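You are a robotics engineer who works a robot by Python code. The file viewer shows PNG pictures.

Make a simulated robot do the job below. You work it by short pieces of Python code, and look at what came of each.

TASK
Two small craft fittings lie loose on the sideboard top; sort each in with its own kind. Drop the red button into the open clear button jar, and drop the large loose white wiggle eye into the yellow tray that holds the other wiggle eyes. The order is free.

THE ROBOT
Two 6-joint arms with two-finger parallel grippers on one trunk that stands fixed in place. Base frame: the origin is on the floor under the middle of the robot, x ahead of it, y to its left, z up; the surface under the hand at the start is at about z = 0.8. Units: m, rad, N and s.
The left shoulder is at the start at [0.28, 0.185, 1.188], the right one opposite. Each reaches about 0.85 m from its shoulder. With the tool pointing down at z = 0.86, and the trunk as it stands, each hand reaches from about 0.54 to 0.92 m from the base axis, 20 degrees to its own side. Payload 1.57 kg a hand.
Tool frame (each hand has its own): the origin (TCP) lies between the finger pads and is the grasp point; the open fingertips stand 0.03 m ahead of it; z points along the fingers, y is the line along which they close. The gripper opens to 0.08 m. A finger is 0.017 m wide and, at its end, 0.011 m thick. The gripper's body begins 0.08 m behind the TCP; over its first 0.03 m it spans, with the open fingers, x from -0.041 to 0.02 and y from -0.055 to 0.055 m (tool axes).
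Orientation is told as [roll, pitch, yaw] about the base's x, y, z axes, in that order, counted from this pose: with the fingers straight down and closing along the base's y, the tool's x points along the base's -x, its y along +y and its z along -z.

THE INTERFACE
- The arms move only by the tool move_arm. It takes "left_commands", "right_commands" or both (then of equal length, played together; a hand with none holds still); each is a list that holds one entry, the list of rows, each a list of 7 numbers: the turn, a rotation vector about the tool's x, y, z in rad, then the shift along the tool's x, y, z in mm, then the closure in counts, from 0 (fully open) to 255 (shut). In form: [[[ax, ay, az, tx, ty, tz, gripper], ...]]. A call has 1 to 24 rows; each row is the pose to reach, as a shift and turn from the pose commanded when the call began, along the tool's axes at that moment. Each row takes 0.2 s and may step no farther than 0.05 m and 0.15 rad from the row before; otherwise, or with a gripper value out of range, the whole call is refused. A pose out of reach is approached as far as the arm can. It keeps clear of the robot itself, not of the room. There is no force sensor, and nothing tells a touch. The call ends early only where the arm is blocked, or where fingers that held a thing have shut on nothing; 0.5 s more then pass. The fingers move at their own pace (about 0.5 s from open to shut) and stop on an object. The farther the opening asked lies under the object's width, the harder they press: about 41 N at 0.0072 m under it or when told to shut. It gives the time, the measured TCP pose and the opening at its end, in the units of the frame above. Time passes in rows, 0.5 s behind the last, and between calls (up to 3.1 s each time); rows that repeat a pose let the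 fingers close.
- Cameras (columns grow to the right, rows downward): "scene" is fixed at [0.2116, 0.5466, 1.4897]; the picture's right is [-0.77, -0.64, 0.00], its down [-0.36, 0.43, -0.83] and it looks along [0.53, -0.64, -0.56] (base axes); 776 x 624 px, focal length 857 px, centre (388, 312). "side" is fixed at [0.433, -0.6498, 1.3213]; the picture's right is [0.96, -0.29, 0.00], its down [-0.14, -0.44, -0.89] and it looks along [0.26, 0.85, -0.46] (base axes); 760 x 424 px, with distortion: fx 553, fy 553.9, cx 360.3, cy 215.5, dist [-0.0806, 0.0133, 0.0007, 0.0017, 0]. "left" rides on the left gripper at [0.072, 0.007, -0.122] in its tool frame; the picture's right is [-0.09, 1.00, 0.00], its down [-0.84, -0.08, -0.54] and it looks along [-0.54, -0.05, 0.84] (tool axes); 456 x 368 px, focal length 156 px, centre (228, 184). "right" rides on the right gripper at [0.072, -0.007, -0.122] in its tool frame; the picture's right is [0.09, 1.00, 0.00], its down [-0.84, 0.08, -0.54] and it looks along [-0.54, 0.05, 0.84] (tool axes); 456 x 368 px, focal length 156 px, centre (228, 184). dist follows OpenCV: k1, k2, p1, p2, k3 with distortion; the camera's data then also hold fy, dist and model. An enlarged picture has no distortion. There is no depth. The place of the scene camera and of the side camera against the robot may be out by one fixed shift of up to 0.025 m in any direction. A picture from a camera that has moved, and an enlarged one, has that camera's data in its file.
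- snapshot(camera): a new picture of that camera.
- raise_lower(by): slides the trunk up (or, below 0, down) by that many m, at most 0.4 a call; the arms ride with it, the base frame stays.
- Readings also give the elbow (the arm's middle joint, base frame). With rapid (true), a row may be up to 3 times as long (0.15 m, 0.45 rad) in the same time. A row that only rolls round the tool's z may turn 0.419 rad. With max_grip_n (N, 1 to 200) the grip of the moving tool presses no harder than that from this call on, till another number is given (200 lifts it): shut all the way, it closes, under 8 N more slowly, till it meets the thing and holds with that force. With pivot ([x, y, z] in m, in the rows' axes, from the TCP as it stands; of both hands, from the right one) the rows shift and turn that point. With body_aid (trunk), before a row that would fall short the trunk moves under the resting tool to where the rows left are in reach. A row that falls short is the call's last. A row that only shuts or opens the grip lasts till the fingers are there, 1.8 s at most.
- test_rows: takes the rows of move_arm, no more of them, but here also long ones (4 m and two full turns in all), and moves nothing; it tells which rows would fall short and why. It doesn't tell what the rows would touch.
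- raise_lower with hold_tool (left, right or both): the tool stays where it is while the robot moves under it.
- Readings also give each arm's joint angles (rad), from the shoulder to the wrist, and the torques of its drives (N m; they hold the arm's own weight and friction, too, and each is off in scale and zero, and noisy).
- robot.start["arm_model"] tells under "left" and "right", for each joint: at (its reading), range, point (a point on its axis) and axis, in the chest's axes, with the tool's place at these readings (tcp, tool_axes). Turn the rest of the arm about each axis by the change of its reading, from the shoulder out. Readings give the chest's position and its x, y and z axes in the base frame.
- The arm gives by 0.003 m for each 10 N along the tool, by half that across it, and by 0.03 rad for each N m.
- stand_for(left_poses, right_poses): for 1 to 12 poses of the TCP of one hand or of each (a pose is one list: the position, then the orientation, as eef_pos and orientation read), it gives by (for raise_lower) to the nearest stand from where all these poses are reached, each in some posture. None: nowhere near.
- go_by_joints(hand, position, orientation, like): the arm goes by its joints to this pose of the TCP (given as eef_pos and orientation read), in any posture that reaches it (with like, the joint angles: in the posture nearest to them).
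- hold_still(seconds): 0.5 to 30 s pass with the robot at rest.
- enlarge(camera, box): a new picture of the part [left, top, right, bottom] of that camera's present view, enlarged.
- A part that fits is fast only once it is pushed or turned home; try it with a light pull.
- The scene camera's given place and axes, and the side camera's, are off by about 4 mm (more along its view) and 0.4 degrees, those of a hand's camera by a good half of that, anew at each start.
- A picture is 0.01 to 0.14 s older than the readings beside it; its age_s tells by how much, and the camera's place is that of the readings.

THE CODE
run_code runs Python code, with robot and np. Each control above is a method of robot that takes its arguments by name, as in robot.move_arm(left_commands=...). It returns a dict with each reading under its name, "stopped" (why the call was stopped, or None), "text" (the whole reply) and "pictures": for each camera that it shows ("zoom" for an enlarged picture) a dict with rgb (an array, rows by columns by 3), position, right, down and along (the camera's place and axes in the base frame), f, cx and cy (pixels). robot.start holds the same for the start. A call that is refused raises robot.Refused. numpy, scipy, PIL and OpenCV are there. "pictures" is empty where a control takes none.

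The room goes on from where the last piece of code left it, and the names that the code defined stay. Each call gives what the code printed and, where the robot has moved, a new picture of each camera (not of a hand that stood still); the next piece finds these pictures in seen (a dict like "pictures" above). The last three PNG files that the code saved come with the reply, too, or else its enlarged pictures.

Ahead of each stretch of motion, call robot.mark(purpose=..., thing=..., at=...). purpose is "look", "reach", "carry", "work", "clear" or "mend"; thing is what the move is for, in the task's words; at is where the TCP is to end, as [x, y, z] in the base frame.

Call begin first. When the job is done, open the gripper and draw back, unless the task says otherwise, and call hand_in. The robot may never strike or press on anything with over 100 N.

Request:
begin()

```text
The code runs in /workdir/runs/start0.
t: 0.0
left_eef_pos: [0.5373, 0.2857, 1.2767]
left_orientation: [0.001, -0.001, 0.001]
left_width: 0.0799
left_joint angles: [0.375, -0.157, 0.0, 1.904, 0.0, 1.395, -0.375]
left_joint torques: [0.19, -4.78, 0.31, -5.53, 0.03, 0.04, 0.01]
left_elbow: [0.2645, 0.179, 1.5186]
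right_eef_pos: [0.5869, -0.1632, 1.1972]
right_orientation: [-0.001, 0.001, 0.0]
right_width: 0.0797
right_joint angles: [-0.07, -0.019, 0.0, 2.04, 0.0, 1.119, 0.07]
right_joint torques: [0.11, -6.76, 0.31, -5.47, -0.05, -0.02, 0.09]
right_elbow: [0.3099, -0.1849, 1.5158]
trunk travel left (down, up): [-0.783, 0.207]
chest position: [0.2794, 0.0003, 1.1881]
chest axes: [[1.0, 0.0, -0.0001], [0.0, 1.0, 0.0], [0.0001, 0.0, 1.0]]
at 0 s; pictures: scene, right, left, side
```

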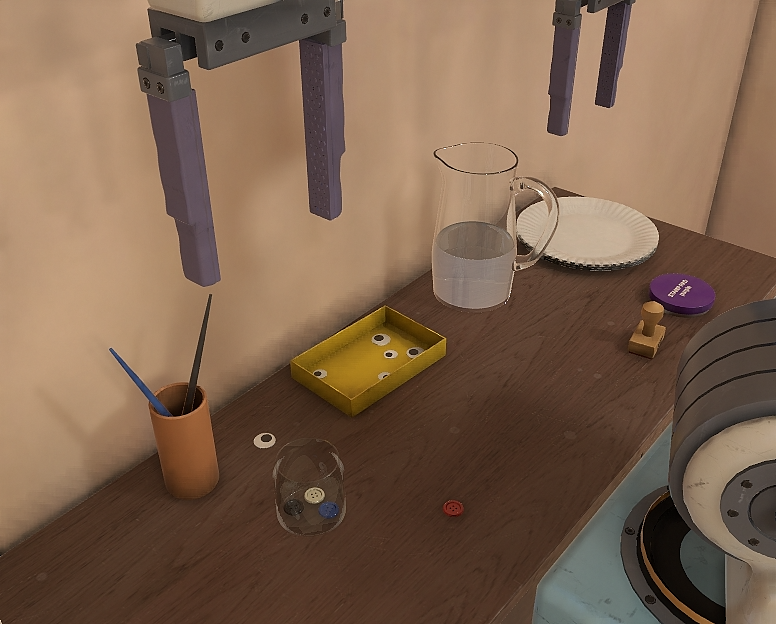

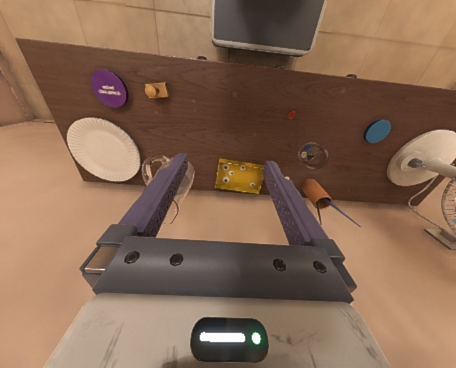

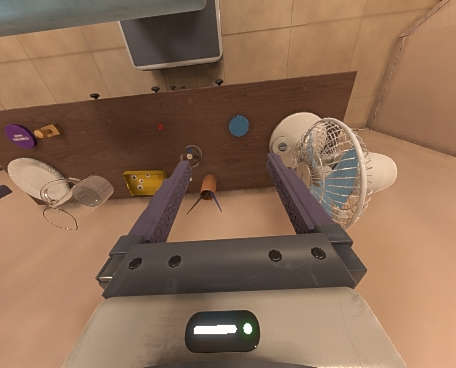

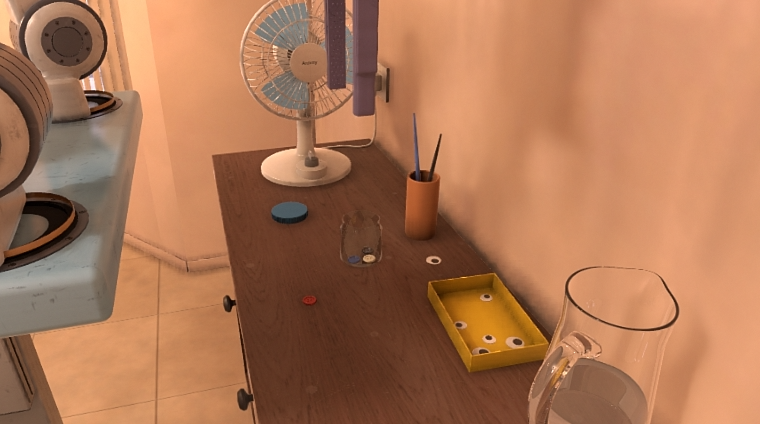

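```python
print(robot.start.keys())
for k,v in robot.start['pictures'].items():
    print(k,{a:b for a,b in v.items() if a!='rgb'})
print(robot.start['arm_model'])
from PIL import Image
Z={}
def zoom(cam,box,name):
    r=robot.enlarge(camera=cam,box=box)
    p=r['pictures']['zoom']; Z[name]=p
    Image.fromarray(p['rgb']).save(name+'.png')
    print(name,p['rgb'].shape,{a:b for a,b in p.items() if a!='rgb'})
    return p
zoom('scene',[230,405,370,545],'s1')
zoom('scene',[403,458,503,558],'s2')
zoom('side',[290,190,460,320],'d1')
```

```text
dict_keys(['stopped', 'text', 't', 'left_eef_pos', 'left_orientation', 'left_width', 'left_joint angles', 'left_joint torques', 'left_elbow', 'right_eef_pos', 'right_orientation', 'right_width', 'right_joint angles', 'right_joint torques', 'right_elbow', 'trunk travel left (down, up)', 'chest position', 'chest axes', 'pictures', 'arm_model'])
scene {'position': array([0.2116, 0.5466, 1.4897]), 'right': array([-0.7703, -0.6376,  0.    ]), 'down': array([-0.359 ,  0.4337, -0.8264]), 'along': array([ 0.527 , -0.6366, -0.563 ]), 'f': 857.2, 'cx': 388.0, 'cy': 312.0, 'age_s': 0.057}
right {'position': array([ 0.5144, -0.1707,  1.3189]), 'right': array([-0.0929,  0.9957, -0.0026]), 'down': array([0.8366, 0.0795, 0.5421]), 'along': array([ 0.5399,  0.0482, -0.8403]), 'f': 156.4, 'cx': 228.0, 'cy': 184.0, 'age_s': 0.036}
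left {'position': array([0.4646, 0.2933, 1.3987]), 'right': array([ 9.240e-02,  9.958e-01, -7.000e-04]), 'down': array([ 0.8368, -0.0773,  0.542 ]), 'along': array([ 0.5397, -0.0507, -0.8403]), 'f': 156.4, 'cx': 228.0, 'cy': 184.0, 'age_s': 0.038}
side {'position': array([ 0.433 , -0.6498,  1.3213]), 'right': array([ 0.9563, -0.2923,  0.    ]), 'down': array([-0.1357, -0.4439, -0.8858]), 'along': array([ 0.2589,  0.8471, -0.4641]), 'f': 553.0, 'cx': 360.3, 'cy': 215.5, 'fy': 553.9, 'dist': array([-0.0806,  0.0133,  0.0007,  0.0017,  0.    ]), 'model': 'radial', 'age_s': 0.067}
{'left': {'at': [0.37455, -0.15673, 0.0, 1.90381, -0.00017, 1.39469, -0.37455], 'range': [[-1.95477, 1.95477], [-0.31416, 2.70526], [0.0, 0.0], [0.03491, 2.56563], [-2.86234, 2.86234], [-2.00713, 2.00713], [-3.00197, 3.00197]], 'point': [[-0.0001, 0.185, -0.0999], [-0.0001, 0.185, 0.0001], [-0.0144, 0.1794, 0.0975], [-0.0152, 0.179, 0.3302], [0.076, 0.2149, 0.3488], [0.2576, 0.2863, 0.3141], [0.2575, 0.2863, 0.2441]], 'axis': [[-0.0001, 0.0, 1.0], [-0.3659, 0.9306, 0.0], [0.0, 0.0, 0.0], [-0.3659, 0.9306, 0.0], [-0.9162, -0.3603, 0.1753], [-0.3659, 0.9306, 0.0001], [0.0002, 0.0, 1.0]], 'slides': [False, False, False, False, False, False, False], 'tcp': [0.2575, 0.2863, 0.0891], 'tool_axes': [[-1.0, 0.0, 0.0002], [0.0, 1.0, 0.0], [-0.0002, 0.0, -1.0]]}, 'right': {'at': [-0.06946, -0.0185, 0.0, 2.04029, 0.0, 1.11963, 0.06946], 'range': [[-1.95477, 1.95477], [-0.31416, 2.70526], [0.0, 0.0], [0.03491, 2.56563], [-2.86234, 2.86234], [-2.00713, 2.00713], [-3.00197, 3.00197]], 'point': [[-0.0001, -0.185, -0.0999], [-0.0001, -0.185, 0.0001], [-0.0019, -0.1851, 0.0987], [0.0293, -0.183, 0.3293], [0.1284, -0.1761, 0.3206], [0.3063, -0.1637, 0.2342], [0.3063, -0.1637, 0.1642]], 'axis': [[0.0001, 0.0, -1.0], [-0.0694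, 0.9976, 0.0], [0.0, 0.0, 0.0], [-0.0694, 0.9976, 0.0], [0.8978, 0.0624, -0.4359], [-0.0694, 0.9976, 0.0], [0.0002, 0.0, -1.0]], 'slides': [False, False, False, False, False, False, False], 'tcp': [0.3064, -0.1637, 0.0092], 'tool_axes': [[-1.0, 0.0001, -0.0002], [0.0001, 1.0, 0.0], [0.0002, 0.0, -1.0]]}}
s1 (624, 776, 3) {'position': array([0.2116, 0.5466, 1.4897]), 'right': array([-0.7703, -0.6376,  0.    ]), 'down': array([-0.359 ,  0.4337, -0.8264]), 'along': array([ 0.527 , -0.6366, -0.563 ]), 'f': 3820.7, 'cx': 780.2, 'cy': -414.5, 'age_s': 0.057}
s2 (624, 776, 3) {'position': array([0.2116, 0.5466, 1.4897]), 'right': array([-0.7703, -0.6376,  0.    ]), 'down': array([-0.359 ,  0.4337, -0.8264]), 'along': array([ 0.527 , -0.6366, -0.563 ]), 'f': 5349.0, 'cx': -17.6, 'cy': -911.0, 'age_s': 0.057}
d1 (422, 760, 3) {'position': array([ 0.433 , -0.6498,  1.3213]), 'right': array([ 0.9563, -0.2923,  0.    ]), 'down': array([-0.1357, -0.4439, -0.8858]), 'along': array([ 0.2589,  0.8471, -0.4641]), 'f': 1788.6, 'cx': 332.3, 'cy': 82.4, 'age_s': 0.067}
at 0 s; pictures: s1.png, s2.png, d1.png
```

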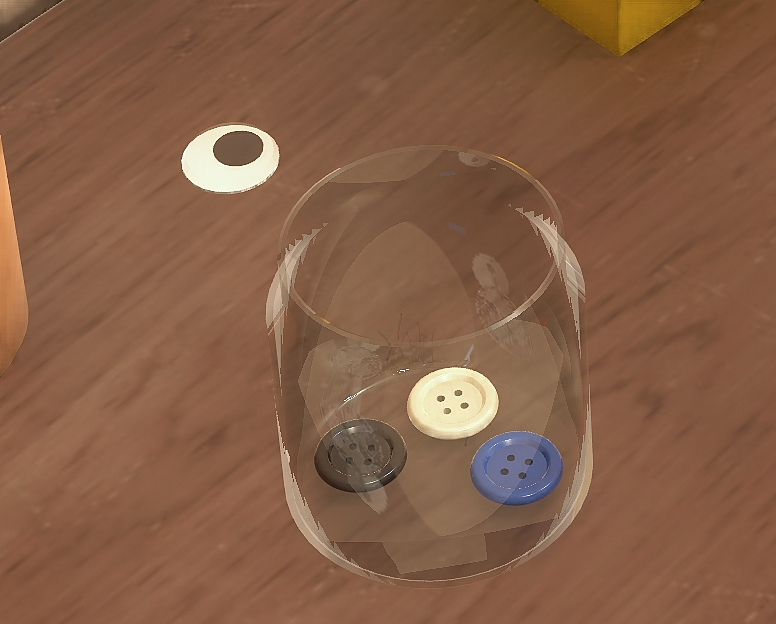

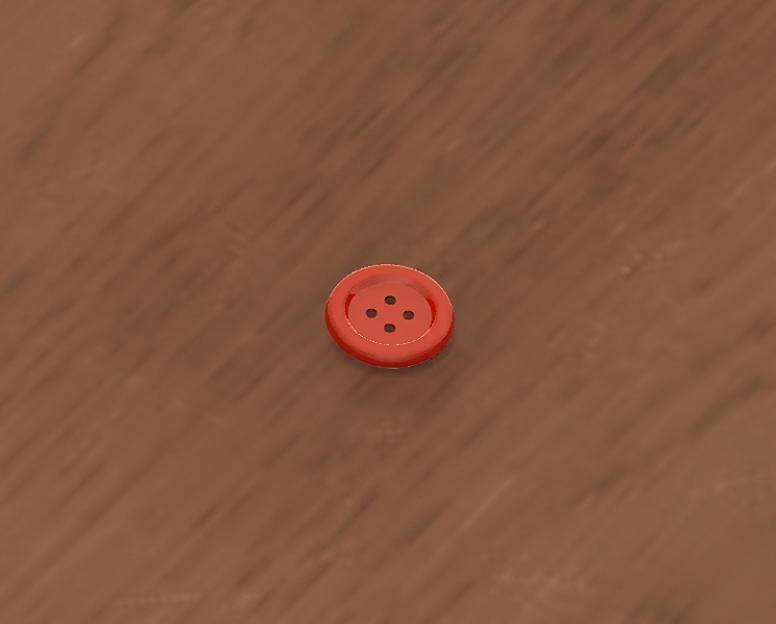

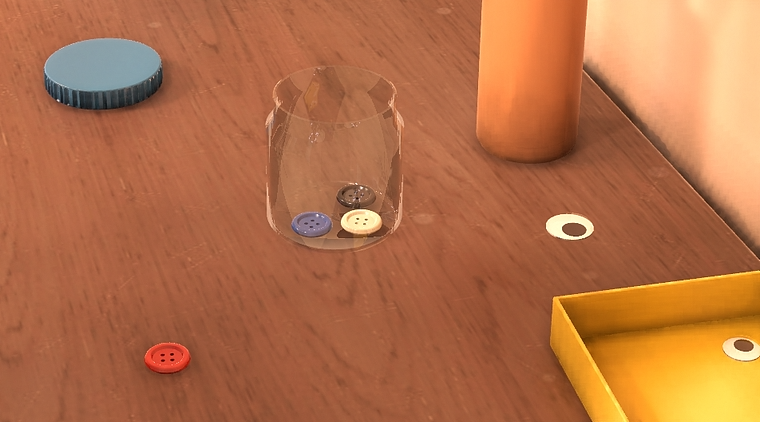

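```python
zoom('side',[405,245,465,275],'d2')
zoom('left',[110,100,260,220],'l1')
zoom('right',[205,95,355,215],'r1')
```

```text
d2 (422, 760, 3) {'position': array([ 0.433 , -0.6498,  1.3213]), 'right': array([ 0.9563, -0.2923,  0.    ]), 'down': array([-0.1357, -0.4439, -0.8858]), 'along': array([ 0.2589,  0.8471, -0.4641]), 'f': 6969.8, 'cx': -563.4, 'cy': -350.3, 'age_s': 0.067}
l1 (368, 456, 3) {'position': array([0.4646, 0.2933, 1.3987]), 'right': array([ 9.240e-02,  9.958e-01, -7.000e-04]), 'down': array([ 0.8368, -0.0773,  0.542 ]), 'along': array([ 0.5397, -0.0507, -0.8403]), 'f': 475.4, 'cx': 358.7, 'cy': 257.0, 'age_s': 0.038}
r1 (368, 456, 3) {'position': array([ 0.5144, -0.1707,  1.3189]), 'right': array([-0.0929,  0.9957, -0.0026]), 'down': array([0.8366, 0.0795, 0.5421]), 'along': array([ 0.5399,  0.0482, -0.8403]), 'f': 475.4, 'cx': 69.9, 'cy': 272.2, 'age_s': 0.036}
at 0 s; pictures: d2.png, l1.png, r1.png
```

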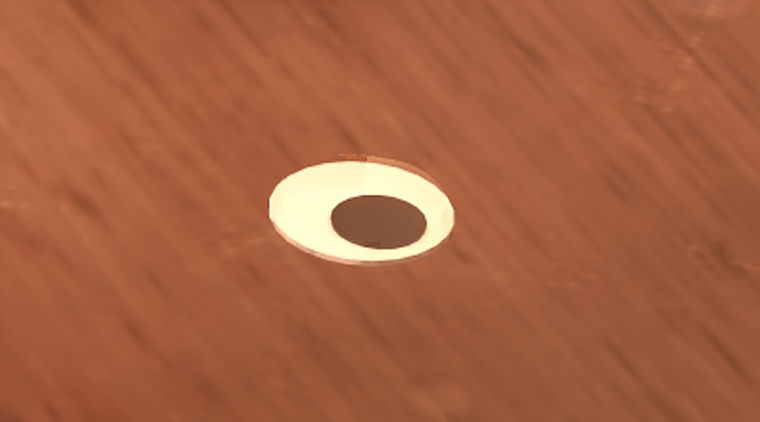

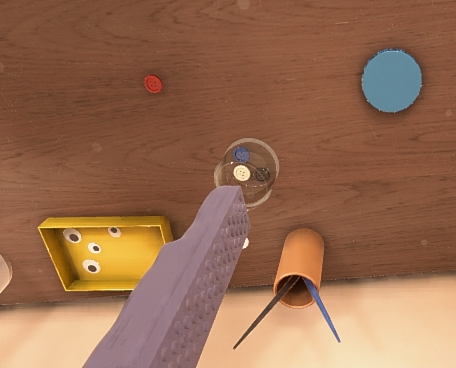

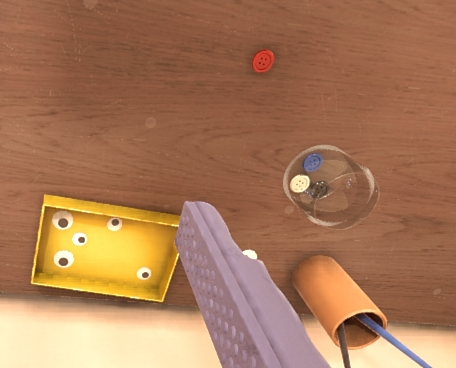

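```python
def ray(p,u,v):
    d=p['along']+p['right']*(u-p['cx'])/p['f']+p['down']*(v-p['cy'])/p['f']
    return np.array(p['position'],float),d/np.linalg.norm(d)
def tri(rs):
    A=np.zeros((3,3));b=np.zeros(3)
    for o,d in rs:
        M=np.eye(3)-np.outer(d,d);A+=M;b+=M@o
    x=np.linalg.solve(A,b)
    return x,[round(float(np.linalg.norm(np.cross(x-o,d))),4) for o,d in rs]
def onz(r,z):
    o,d=r; return o+d*(z-o[2])/d[2]
def proj(p,X):
    q=np.array(X)-p['position']
    return np.array([p['cx']+p['f']*(q@p['right'])/(q@p['along']),p['cy']+p['f']*(q@p['down'])/(q@p['along'])])
np.set_printoptions(precision=4,suppress=True)
obs={'red':{'s2':(390,313),'d1':(167.5,356.5),'l1':(153,84),'r1':(263,61)},
'cream':{'s1':(452.5,401.5),'d1':(361.5,221),'l1':(242,173),'r1':(299.7,183.5)},
'blue':{'s1':(516.5,466.5),'d1':(311.5,223),'l1':(242,155.5),'r1':(313,162)},
'black':{'s1':(361,454),'d1':(356,195),'l1':(262.5,174.5),'r1':(319,189)},
'eye':{'s1':(230,158.5),'d2':(361.5,211)}}
for n,o in obs.items():
    R={k:ray(Z[k],*uv) for k,uv in o.items()}
    print(n,'all',tri(list(R.values())))
    print('  fixed',tri([r for k,r in R.items() if k[0] in 'sd']))
    if 'l1' in R: print('  hands',tri([r for k,r in R.items() if k[0] in 'lr']))
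    for k,r in R.items(): print('   ',k,onz(r,0.803))
```

```text
red all (array([0.5671, 0.028 , 0.8135]), [0.0116, 0.008, 0.0119, 0.0091])
  fixed (array([0.5573, 0.024 , 0.8192]), [0.0013, 0.0013])
  hands (array([0.5775, 0.0304, 0.7974]), [0.0002, 0.0002])
    s2 [0.5642 0.0116 0.803 ]
    d1 [0.5626 0.0466 0.803 ]
    l1 [0.5767 0.0329 0.803 ]
    r1 [0.5766 0.0282 0.803 ]
cream all (array([0.6879, 0.1088, 0.8178]), [0.0098, 0.0068, 0.0114, 0.0089])
  fixed (array([0.6787, 0.1051, 0.8229]), [0.0012, 0.0012])
  hands (array([0.7011, 0.113 , 0.7992]), [0.0001, 0.0001])
    s1 [0.6911 0.0922 0.803 ]
    d1 [0.6898 0.1362 0.803 ]
    l1 [0.6996 0.1141 0.803 ]
    r1 [0.6999 0.111  0.803 ]
blue all (array([0.6627, 0.1144, 0.8179]), [0.0103, 0.0074, 0.0122, 0.0086])
  fixed (array([0.653 , 0.1105, 0.8231]), [0.0012, 0.0012])
  hands (array([0.6756, 0.1187, 0.7998]), [0.001, 0.001])
    s1 [0.6649 0.0977 0.803 ]
    d1 [0.6633 0.1422 0.803 ]
    l1 [0.6755 0.1196 0.803 ]
    r1 [0.6736 0.1167 0.803 ]
black all (array([0.6929, 0.1343, 0.8174]), [0.0096, 0.0069, 0.0118, 0.0094])
  fixed (array([0.6837, 0.1306, 0.8229]), [0.0013, 0.0013])
  hands (array([0.7067, 0.1394, 0.7966]), [0.0, 0.0])
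    s1 [0.6962 0.1185 0.803 ]
    d1 [0.6952 0.163  0.803 ]
    l1 [0.7042 0.141  0.803 ]
    r1 [0.7043 0.1356 0.803 ]
eye all (array([0.7847, 0.0766, 0.8172]), [0.001, 0.001])
  fixed (array([0.7847, 0.0766, 0.8172]), [0.001, 0.001])
    s1 [0.7955 0.067  0.803 ]
    d2 [0.7959 0.098  0.803 ]
at 0 s; pictures: none, as the robot has not moved
```

```python
zoom('scene',[160,160,360,310],'sfL')
zoom('scene',[520,50,650,150],'sfR')
zoom('side',[300,40,400,130],'dfR')
for h,n in (('left','sfL'),('right','sfR'),('right','dfR')):
    P=np.array(robot.start[h+'_eef_pos'])
    for s in (1,-1):
        print(h,n,s,proj(Z[n],P+[0,s*0.04,-0.03]),proj(Z[n],P+[0,s*0.051,-0.03]))
```

```text
sfL (624, 776, 3) {'position': array([0.2116, 0.5466, 1.4897]), 'right': array([-0.7703, -0.6376,  0.    ]), 'down': array([-0.359 ,  0.4337, -0.8264]), 'along': array([ 0.527 , -0.6366, -0.563 ]), 'f': 3326.0, 'cx': 884.6, 'cy': 610.8, 'age_s': 0.057}
sfR (624, 776, 3) {'position': array([0.2116, 0.5466, 1.4897]), 'right': array([-0.7703, -0.6376,  0.    ]), 'down': array([-0.359 ,  0.4337, -0.8264]), 'along': array([ 0.527 , -0.6366, -0.563 ]), 'f': 5116.9, 'cx': -787.9, 'cy': 1577.5, 'age_s': 0.057}
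dfR (422, 760, 3) {'position': array([ 0.433 , -0.6498,  1.3213]), 'right': array([ 0.9563, -0.2923,  0.    ]), 'down': array([-0.1357, -0.4439, -0.8858]), 'along': array([ 0.2589,  0.8471, -0.4641]), 'f': 2549.4, 'cx': 428.4, 'cy': 815.8, 'age_s': 0.067}
left sfL 1 [ 69.6056 522.5509] [  3.9283 557.0459]
left sfL -1 [491.9179 300.7444] [543.3511 273.7307]
right sfR 1 [ 88.2866 569.6032] [ 51.0377 591.3289]
right sfR -1 [340.8688 422.2824] [373.2694 403.3845]
right dfR 1 [397.527 275.502] [383.5716 262.4209]
right dfR -1 [514.9982 385.6141] [533.7425 403.1842]
at 0 s; pictures: sfL.png, sfR.png, dfR.png
```

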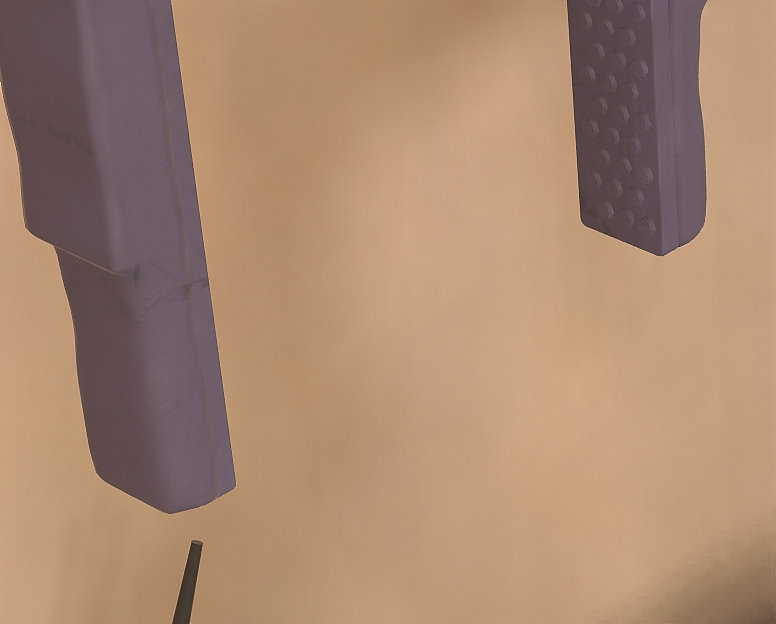

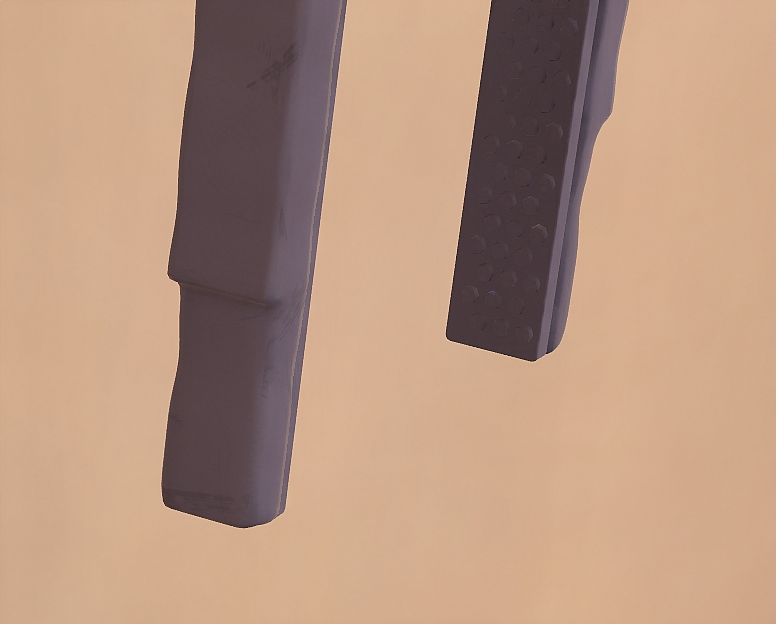

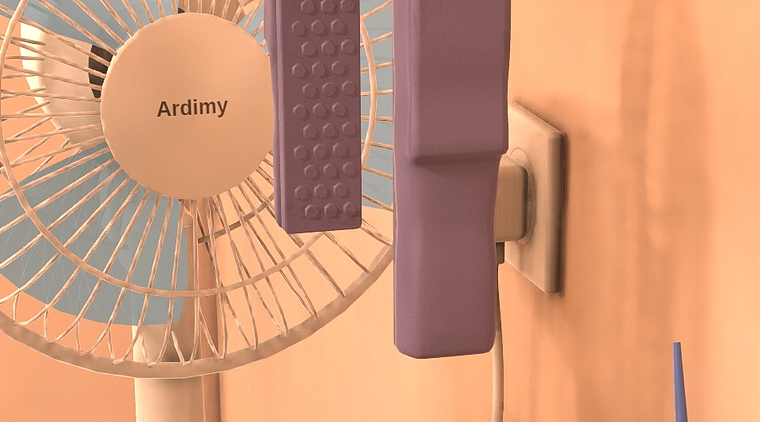

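```python
zoom('scene',[280,290,460,430],'s3')
zoom('side',[400,260,580,380],'d3')
zoom('scene',[90,280,290,510],'s4')
```

```text
s3 (624, 776, 3) {'position': array([0.2116, 0.5466, 1.4897]), 'right': array([-0.7703, -0.6376,  0.    ]), 'down': array([-0.359 ,  0.4337, -0.8264]), 'along': array([ 0.527 , -0.6366, -0.563 ]), 'f': 3695.5, 'cx': 465.6, 'cy': 105.1, 'age_s': 0.057}
d3 (422, 760, 3) {'position': array([ 0.433 , -0.6498,  1.3213]), 'right': array([ 0.9563, -0.2923,  0.    ]), 'down': array([-0.1357, -0.4439, -0.8858]), 'along': array([ 0.2589,  0.8471, -0.4641]), 'f': 1900.5, 'cx': -72.3, 'cy': -152.7, 'age_s': 0.067}
s4 (624, 776, 3) {'position': array([0.2116, 0.5466, 1.4897]), 'right': array([-0.7703, -0.6376,  0.    ]), 'down': array([-0.359 ,  0.4337, -0.8264]), 'along': array([ 0.527 , -0.6366, -0.563 ]), 'f': 2325.7, 'cx': 925.2, 'cy': 86.8, 'age_s': 0.057}
at 0 s; pictures: s3.png, d3.png, s4.png
```

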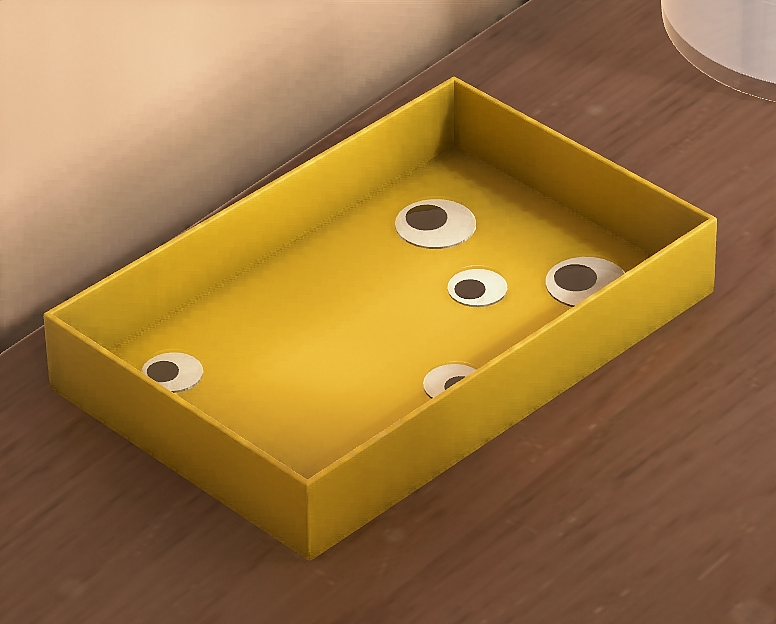

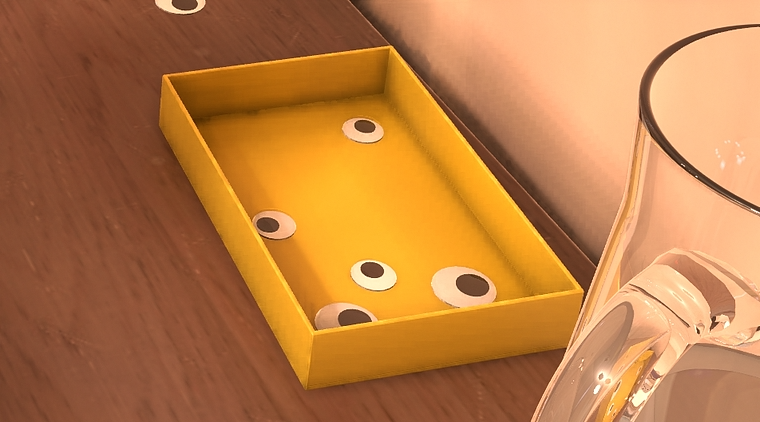

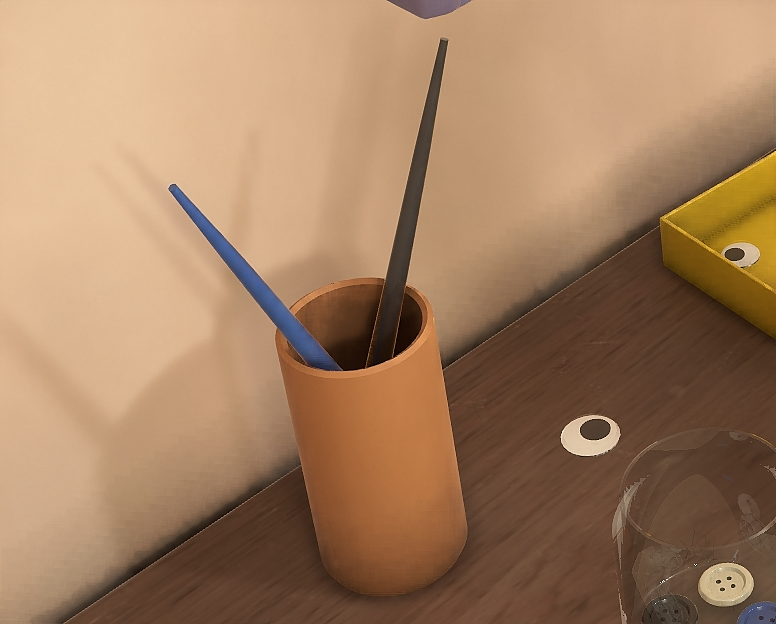

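```python
zoom('side',[330,100,500,270],'d4')
zoom('left',[160,135,220,185],'lf1')
zoom('left',[245,130,305,180],'lf2')
```

```text
d4 (422, 760, 3) {'position': array([ 0.433 , -0.6498,  1.3213]), 'right': array([ 0.9563, -0.2923,  0.    ]), 'down': array([-0.1357, -0.4439, -0.8858]), 'along': array([ 0.2589,  0.8471, -0.4641]), 'f': 1363.1, 'cx': 244.0, 'cy': 286.7, 'age_s': 0.067}
lf1 (368, 456, 3) {'position': array([0.4646, 0.2933, 1.3987]), 'right': array([ 0.0924,  0.9958, -0.0007]), 'down': array([ 0.8368, -0.0773,  0.542 ]), 'along': array([ 0.5397, -0.0507, -0.8403]), 'f': 1151.0, 'cx': 507.7, 'cy': 360.6, 'age_s': 0.038}
lf2 (368, 456, 3) {'position': array([0.4646, 0.2933, 1.3987]), 'right': array([ 0.0924,  0.9958, -0.0007]), 'down': array([ 0.8368, -0.0773,  0.542 ]), 'along': array([ 0.5397, -0.0507, -0.8403]), 'f': 1151.0, 'cx': -117.9, 'cy': 397.4, 'age_s': 0.038}
at 0 s; pictures: d4.png, lf1.png, lf2.png
```

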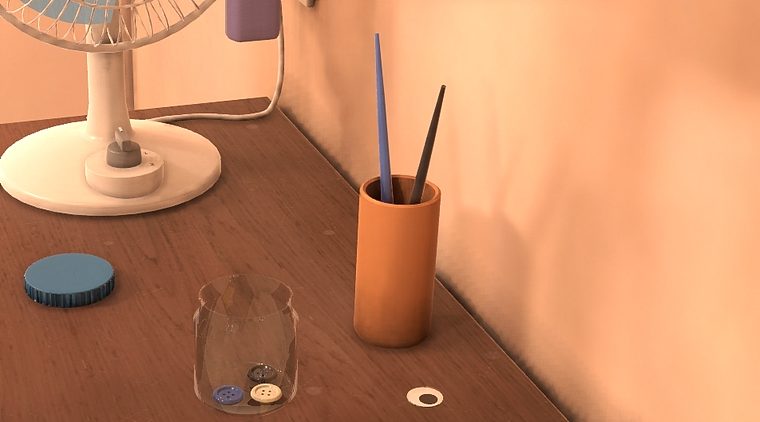

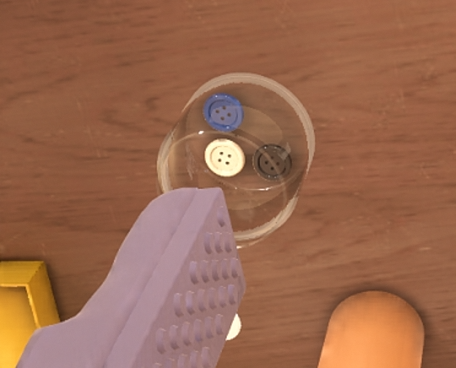

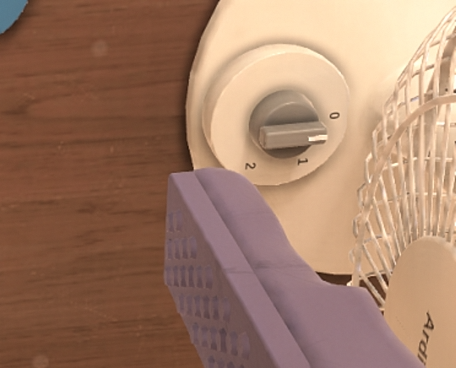

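```python
from scipy.optimize import least_squares
from scipy.spatial.transform import Rotation as Rot
camof=lambda k:{'s':'scene','d':'side','l':'left','r':'right'}[k[0]]
obs.update({
'trayNL':{'s3':(309,482),'d3':(162.5,76),'l1':(166,216.5),'d1':(553,297)},
'trayFL':{'s3':(44,315),'d3':(391,46),'r1':(163,302)},
'trayFR':{'s3':(454,77),'d3':(583,290),'r1':(31,283),'l1':(66,290)},
'trayNR':{'s3':(717,218),'d3':(313,335),'l1':(38,226.5)},
'e1':{'s3':(478,287),'d3':(374,275),'r1':(80,239),'l1':(94,248)},
'e2':{'s3':(436,223.5),'d3':(464,287),'r1':(63.5,259),'l1':(91.5,266.5)},
'e3':{'s3':(173,372),'d3':(363,130),'r1':(144,273.5)},
'brushK':{'s4':(444,39),'d4':(443.5,85.5),'l1':(234.5,348),'sfL':(197,543)},
'brushB':{'s4':(172,186),'d4':(377,34),'l1':(338.5,341.5),'dfR':(677,343)},
'trayNRb':{'s3':(713,292),'d3':(307,390),'r1':(45,194.5),'l1':(48,217)},
})
obs['cream']['lf1']=(224.5,157.5);obs['blue']['lf1']=(223.5,112.5);obs['black']['lf1']=(272.5,161.5)
obs['trayNL'].pop('l1')
PL=np.array(robot.start['left_eef_pos']);PR=np.array(robot.start['right_eef_pos'])
known=[('sfL',PL+[.0085,-.04,-.03],(581,226)),('sfL',PL+[-.0085,-.04,-.03],(662,257)),('sfL',PL+[-.0085,.04,-.03],(236,489)),
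('sfR',PR+[.0085,-.04,-.03],(446,341)),('sfR',PR+[-.0085,-.04,-.03],(538,362)),('sfR',PR+[-.0085,.04,-.03],(285,513)),
('dfR',PR+[-.0085,.04,-.03],(286,233)),('dfR',PR+[.0085,.04,-.03],(361,228)),
('lf1',PL+[-.0085,-.04,-.03],(220,187)),('lf2',PL+[-.0085,.04,-.03],(169,173)),('lf2',PL+[.0085,.04,-.03],(164,277)),('lf1',PL+[.0085,-.04,-.03],(245,287))]
cams=['scene','side','left','right']
def corr(p,cam,x):
    i=cams.index(cam); t=x[3+6*i:6+6*i]; w=x[6+6*i:9+6*i]
    Rm=np.array([p['right'],p['down'],p['along']]).T
    q=dict(p); R2=Rm@Rot.from_rotvec(w).as_matrix()
    q['position']=np.array(p['position'])+Rm@t+(x[:3] if i<2 else 0)
    q['right'],q['down'],q['along']=R2.T
    return q
def fit(obs,known,verbose=True):
    names=list(obs)
    X0=np.concatenate([tri([ray(Z[k],*uv) for k,uv in obs[n].items()])[0] for n in names])
    def res(x,show=False):
        r=list(x[:3]/0.015)
        for i in range(4):
            s=1 if i<2 else .55
            r+=list(x[3+6*i:6+6*i]/(s*np.array([.003,.003,.005])))+list(x[6+6*i:9+6*i]/(s*.005))
        C={k:corr(Z[k],camof(k),x) for k in Z}
        for j,n in enumerate(names):
            for k,uv in obs[n].items():
                e=proj(C[k],x[27+3*j:30+3*j])-uv; sg=np.hypot(.6,C[k]['f']*.0004)
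                r+=list(e/sg)
                if show and np.abs(e/sg).max()>1.5: print(n,k,e)
        for k,X,uv in known:
            d=np.linalg.norm(X-C[k]['position'])
            e=proj(C[k],X)-uv; r+=list(e/(C[k]['f']*.0008/d))
            if show: print(k,e*d/C[k]['f']*1000)
        return np.array(r)
    s=least_squares(res,np.concatenate([np.zeros(27),X0]),x_scale=0.01)
    res(s.x,verbose); cov=np.linalg.inv(s.jac.T@s.jac); sd=np.sqrt(np.diag(cov))
    print('cost',s.cost,'shift',s.x[:3]); print(s.x[3:27].reshape(4,6))
    P={n:s.x[27+3*j:30+3*j] for j,n in enumerate(names)}
    for j,n in enumerate(names): print(n,P[n],sd[27+3*j:30+3*j])
    return s.x[:27],P
cal,P=fit(obs,known)
```

```text
blue l1 [-0.6061 -1.0364]
black l1 [-0.9743  0.3732]
sfL [-0.5263 -0.3045]
sfL [-0.0208  0.2905]
sfL [ 0.7207 -0.4042]
sfR [-0.4816 -0.15  ]
sfR [-0.3041  0.3951]
sfR [ 0.627  -0.0845]
dfR [-0.275  -0.0286]
dfR [ 0.2358 -0.2627]
lf1 [ 0.5599 -0.5585]
lf2 [-0.4416 -0.2908]
lf2 [-0.4135  0.5166]
lf1 [0.6766 0.0598]
cost 19.56024779402281 shift [ 0.0179  0.0069 -0.0107]
[[-0.0005  0.0009  0.002  -0.0024 -0.0031 -0.    ]
 [ 0.0003 -0.0007 -0.0006 -0.0056  0.0006 -0.0019]
 [-0.0008  0.0001  0.0012 -0.0008 -0.0015 -0.0004]
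 [ 0.0017  0.0004  0.0009  0.0001  0.0034  0.0015]]
red [0.5772 0.0318 0.8029] [0.0009 0.0009 0.0016]
cream [0.6991 0.1131 0.8062] [0.0011 0.0008 0.0018]
blue [0.6735 0.1186 0.8066] [0.0011 0.0008 0.0017]
black [0.7041 0.1388 0.806 ] [0.0012 0.0008 0.0018]
eye [0.8058 0.0849 0.8005] [0.0015 0.0009 0.0019]
trayNL [ 0.7545 -0.009   0.8281] [0.0012 0.0009 0.0017]
trayFL [ 0.8636 -0.0163  0.8274] [0.0016 0.001  0.0018]
trayFR [ 0.8506 -0.1849  0.8279] [0.0016 0.0012 0.0018]
trayNR [ 0.7421 -0.1771  0.8277] [0.0012 0.0011 0.0016]
e1 [ 0.7956 -0.13    0.8039] [0.0014 0.0011 0.0018]
e2 [ 0.8263 -0.1469  0.8039] [0.0015 0.0012 0.0019]
e3 [ 0.8383 -0.0419  0.8037] [0.0015 0.001  0.0019]
brushK [0.8193 0.1208 1.0132] [0.0012 0.0008 0.0012]
brushB [0.8204 0.237  1.0128] [0.0013 0.0008 0.0013]
trayNRb [ 0.7423 -0.177   0.8006] [0.0012 0.0012 0.0018]
at 0 s; pictures: none, as the robot has not moved
```

```python
C={k:corr(Z[k],camof(k),cal) for k in Z}
def size(k,X,px): 
    return px*((np.array(X)-C[k]['position'])@C[k]['along'])/C[k]['f']
print('button d',size('s2',P['red'],455-325),size('d1',P['red'],46))
print('eye d',size('s1',P['eye'],280-181),size('d2',P['eye'],454-269))
jar,e=tri([ray(C['s1'],422,245),ray(C['d1'],334.5,94.5)]);print('jar rim',jar,e,size('s1',jar,564-280),size('d1',jar,396-273))
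print('jar body d',size('d1',[.69,.125,.82],403-267))
cup,e=tri([ray(C['s4'],355,327),ray(C['d4'],400,191)]);print('cup rim',cup,e,size('s4',cup,160),size('d4',cup,82))
for k,uv in (('s4',(65,622)),('s4',(660,227)),('d4',(270,105)),('d4',(567,421)),('s3',(527,2))):
    print('back edge',onz(ray(C[k],*uv),.8))
zoom('scene',[244,425,284,455],'s5')
zoom('side',[295,290,325,310],'d5')
zoom('side',[418,252,448,269],'d6')
```

```text
button d 0.02173143286208674 0.021631860878756695
eye d 0.02546356052941255 0.025116392157850154
jar rim [0.6888 0.1287 0.8754] [0.0001, 0.0001] 0.06324206681319083 0.0631234576470089
jar body d 0.07155320643836859
cup rim [0.8196 0.1789 0.9144] [0.0002, 0.0002] 0.059585945718096556 0.05869847286391041
back edge [0.886  0.2864 0.8   ]
back edge [ 0.8857 -0.0359  0.8   ]
back edge [0.8807 0.6652 0.8   ]
back edge [0.8857 0.0297 0.8   ]
back edge [ 0.8876 -0.2671  0.8   ]
s5 (624, 776, 3) {'position': array([0.2116, 0.5466, 1.4897]), 'right': array([-0.7703, -0.6376,  0.    ]), 'down': array([-0.359 ,  0.4337, -0.8264]), 'along': array([ 0.527 , -0.6366, -0.563 ]), 'f': 13715.4, 'cx': 2372.0, 'cy': -1736.0, 'age_s': 0.057}
d5 (422, 760, 3) {'position': array([ 0.433 , -0.6498,  1.3213]), 'right': array([ 0.9563, -0.2923,  0.    ]), 'down': array([-0.1357, -0.4439, -0.8858]), 'along': array([ 0.2589,  0.8471, -0.4641]), 'f': 7918.6, 'cx': 1102.9, 'cy': -1000.2, 'age_s': 0.067}
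d6 (422, 760, 3) {'position': array([ 0.433 , -0.6498,  1.3213]), 'right': array([ 0.9563, -0.2923,  0.    ]), 'down': array([-0.1357, -0.4439, -0.8858]), 'along': array([ 0.2589,  0.8471, -0.4641]), 'f': 7918.6, 'cx': -662.4, 'cy': -433.7, 'age_s': 0.067}
at 0 s; pictures: s5.png, d5.png, d6.png
```

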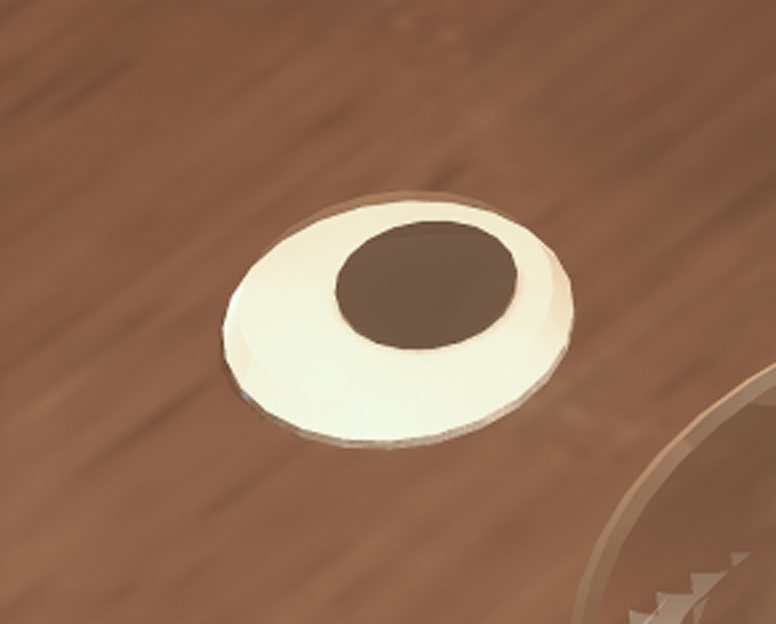

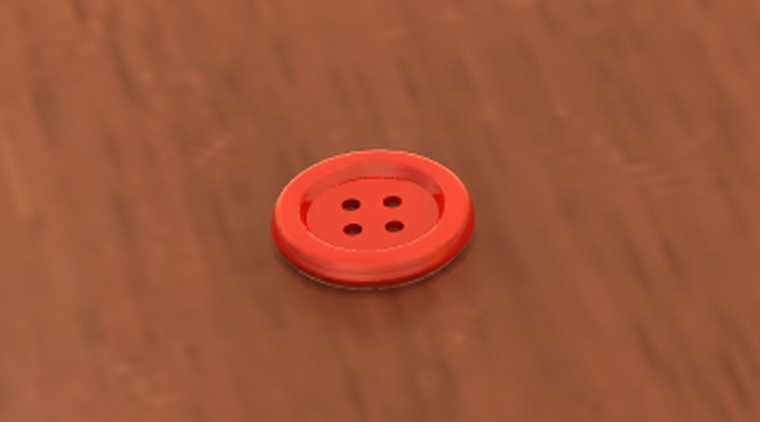

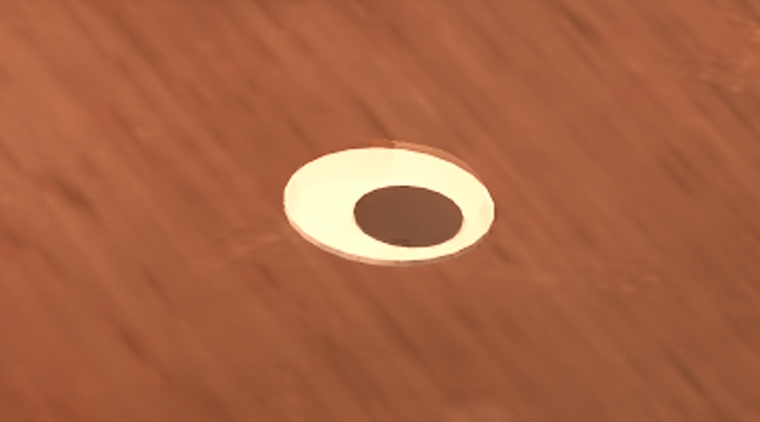

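```python
R0=np.diag([-1.,1.,-1.])
def Rof(rpy): return Rot.from_euler('xyz',rpy).as_matrix()@R0
def rpyof(R): return Rot.from_matrix(R@R0.T).as_euler('xyz')
cmd={'p':np.array([0.5866,-0.1635,1.1972]),'R':Rof([0,0,0]),'g':0.}
def cnt(w): return float(np.clip(255*(1-w/0.08),0,255))
def rows_of(poses):
    return [[*map(float,Rot.from_matrix(cmd['R'].T@R).as_rotvec()),*map(float,cmd['R'].T@(np.array(p)-cmd['p'])*1000),float(round(g))] for p,R,g in poses]
def bez(pts,t):
    pts=[np.array(p,float) for p in pts]
    while len(pts)>1: pts=[a+(b-a)*t for a,b in zip(pts,pts[1:])]
    return pts[0]
sm=lambda t:(lambda u:u*u*(3-2*u))(float(np.clip(t,0,1)))
def path(ctrl,R1,g1,n,turn=(0,1),start=None):
    p0,Ra,g0=start or (cmd['p'],cmd['R'],cmd['g'])
    T=np.linspace(0,1,400);B=np.array([bez([p0]+list(ctrl),t) for t in T])
    L=np.r_[0,np.cumsum(np.linalg.norm(np.diff(B,axis=0),axis=1))]
    w=Rot.from_matrix(Ra.T@R1).as_rotvec();out=[]
    for i in range(1,n+1):
        s=sm(i/n);t=np.interp(s*L[-1],L,T);a=sm((i/n-turn[0])/(turn[1]-turn[0]))
        out.append((bez([p0]+list(ctrl),t),Ra@Rot.from_rotvec(w*a).as_matrix(),g0+(g1-g0)*a))
    return out
log=[]
def go(poses,**kw):
    global last
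    last=robot.move_arm(right_commands=[rows_of(poses)],**kw)
    cmd['p'],cmd['R'],cmd['g']=np.array(poses[-1][0]),poses[-1][1],poses[-1][2]
    log.append((cmd['p'].copy(),np.array(last['right_eef_pos'])))
    print('stopped',last['stopped'],'| cmd',cmd['p'],rpyof(cmd['R']))
    for k in ('t','right_eef_pos','right_orientation','right_width','right_joint angles','right_joint torques','right_elbow','chest position'): print(' ',k,last.get(k))
    return last
B=P['red']
ps=path([[B[0],B[1],1.02],[B[0],B[1],0.855]],Rof([0,0,0]),cnt(0.042),15,turn=(0,.8))
t=robot.test_rows(right_commands=[rows_of(ps)]);print(t['text'])
print(max(np.linalg.norm(a[0]-b[0]) for a,b in zip(ps,ps[1:])))
```

```text
every row is in reach
0.04048986654576078
at 0 s; pictures: scene, side
```

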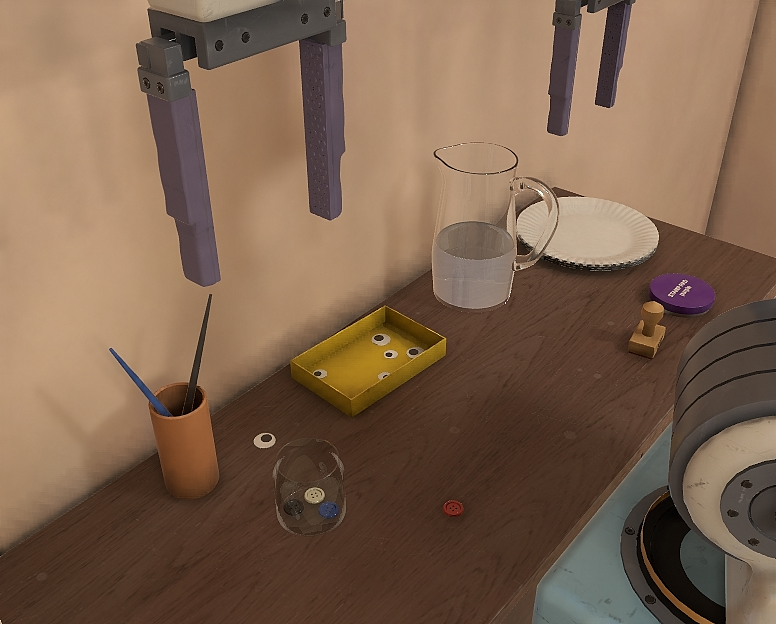

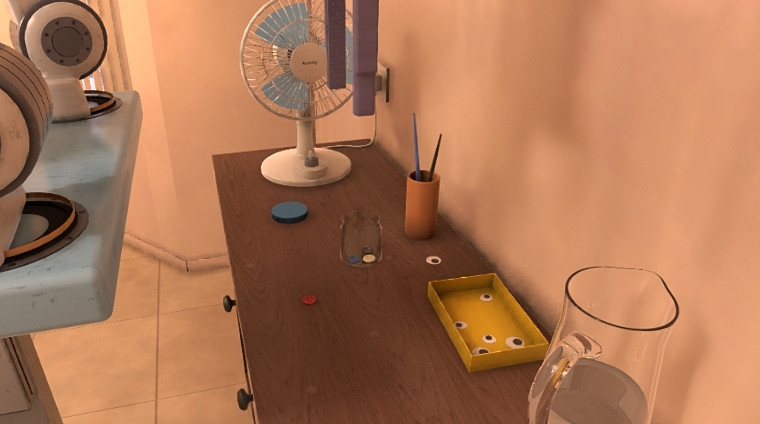

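```python
robot.mark(purpose='reach',thing='red button',at=[float(B[0]),float(B[1]),0.831])
go(ps)
zoom('right',[168,100,288,200],'r2')
zoom('side',[260,245,360,320],'d7')
zoom('scene',[394,430,514,540],'s7')
```

```text
stopped None | cmd [0.5772 0.0318 0.855 ] [0. 0. 0.]
  t 3.5
  right_eef_pos [0.5766, 0.0312, 0.8561]
  right_orientation [-0.004, 0.0, -0.001]
  right_width 0.0414
  right_joint angles [-0.632, 0.911, 0.0, 2.051, -0.012, 0.182, 0.644]
  right_joint torques [0.09, -14.16, 0.27, -2.02, -0.03, -0.1, 0.05]
  right_elbow [0.5058, -0.0191, 1.3611]
  chest position [0.2794, 0.0004, 1.1881]
r2 (368, 456, 3) {'position': array([0.5041, 0.0255, 0.9776]), 'right': array([-0.0904,  0.9959, -0.0035]), 'down': array([0.8363, 0.0778, 0.5428]), 'along': array([ 0.5408,  0.0461, -0.8399]), 'f': 575.5, 'cx': 228.0, 'cy': 309.1, 'age_s': 0.039}
d7 (422, 760, 3) {'position': array([ 0.433 , -0.6498,  1.3213]), 'right': array([ 0.9563, -0.2923,  0.    ]), 'down': array([-0.1357, -0.4439, -0.8858]), 'along': array([ 0.2589,  0.8471, -0.4641]), 'f': 3088.9, 'cx': 662.7, 'cy': -164.6, 'age_s': 0.103}
s7 (624, 776, 3) {'position': array([0.2116, 0.5466, 1.4897]), 'right': array([-0.7703, -0.6376,  0.    ]), 'down': array([-0.359 ,  0.4337, -0.8264]), 'along': array([ 0.527 , -0.6366, -0.563 ]), 'f': 4862.7, 'cx': 13.6, 'cy': -669.4, 'age_s': 0.093}
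at 4 s; pictures: scene, right, side, r2.png, d7.png, s7.png
```

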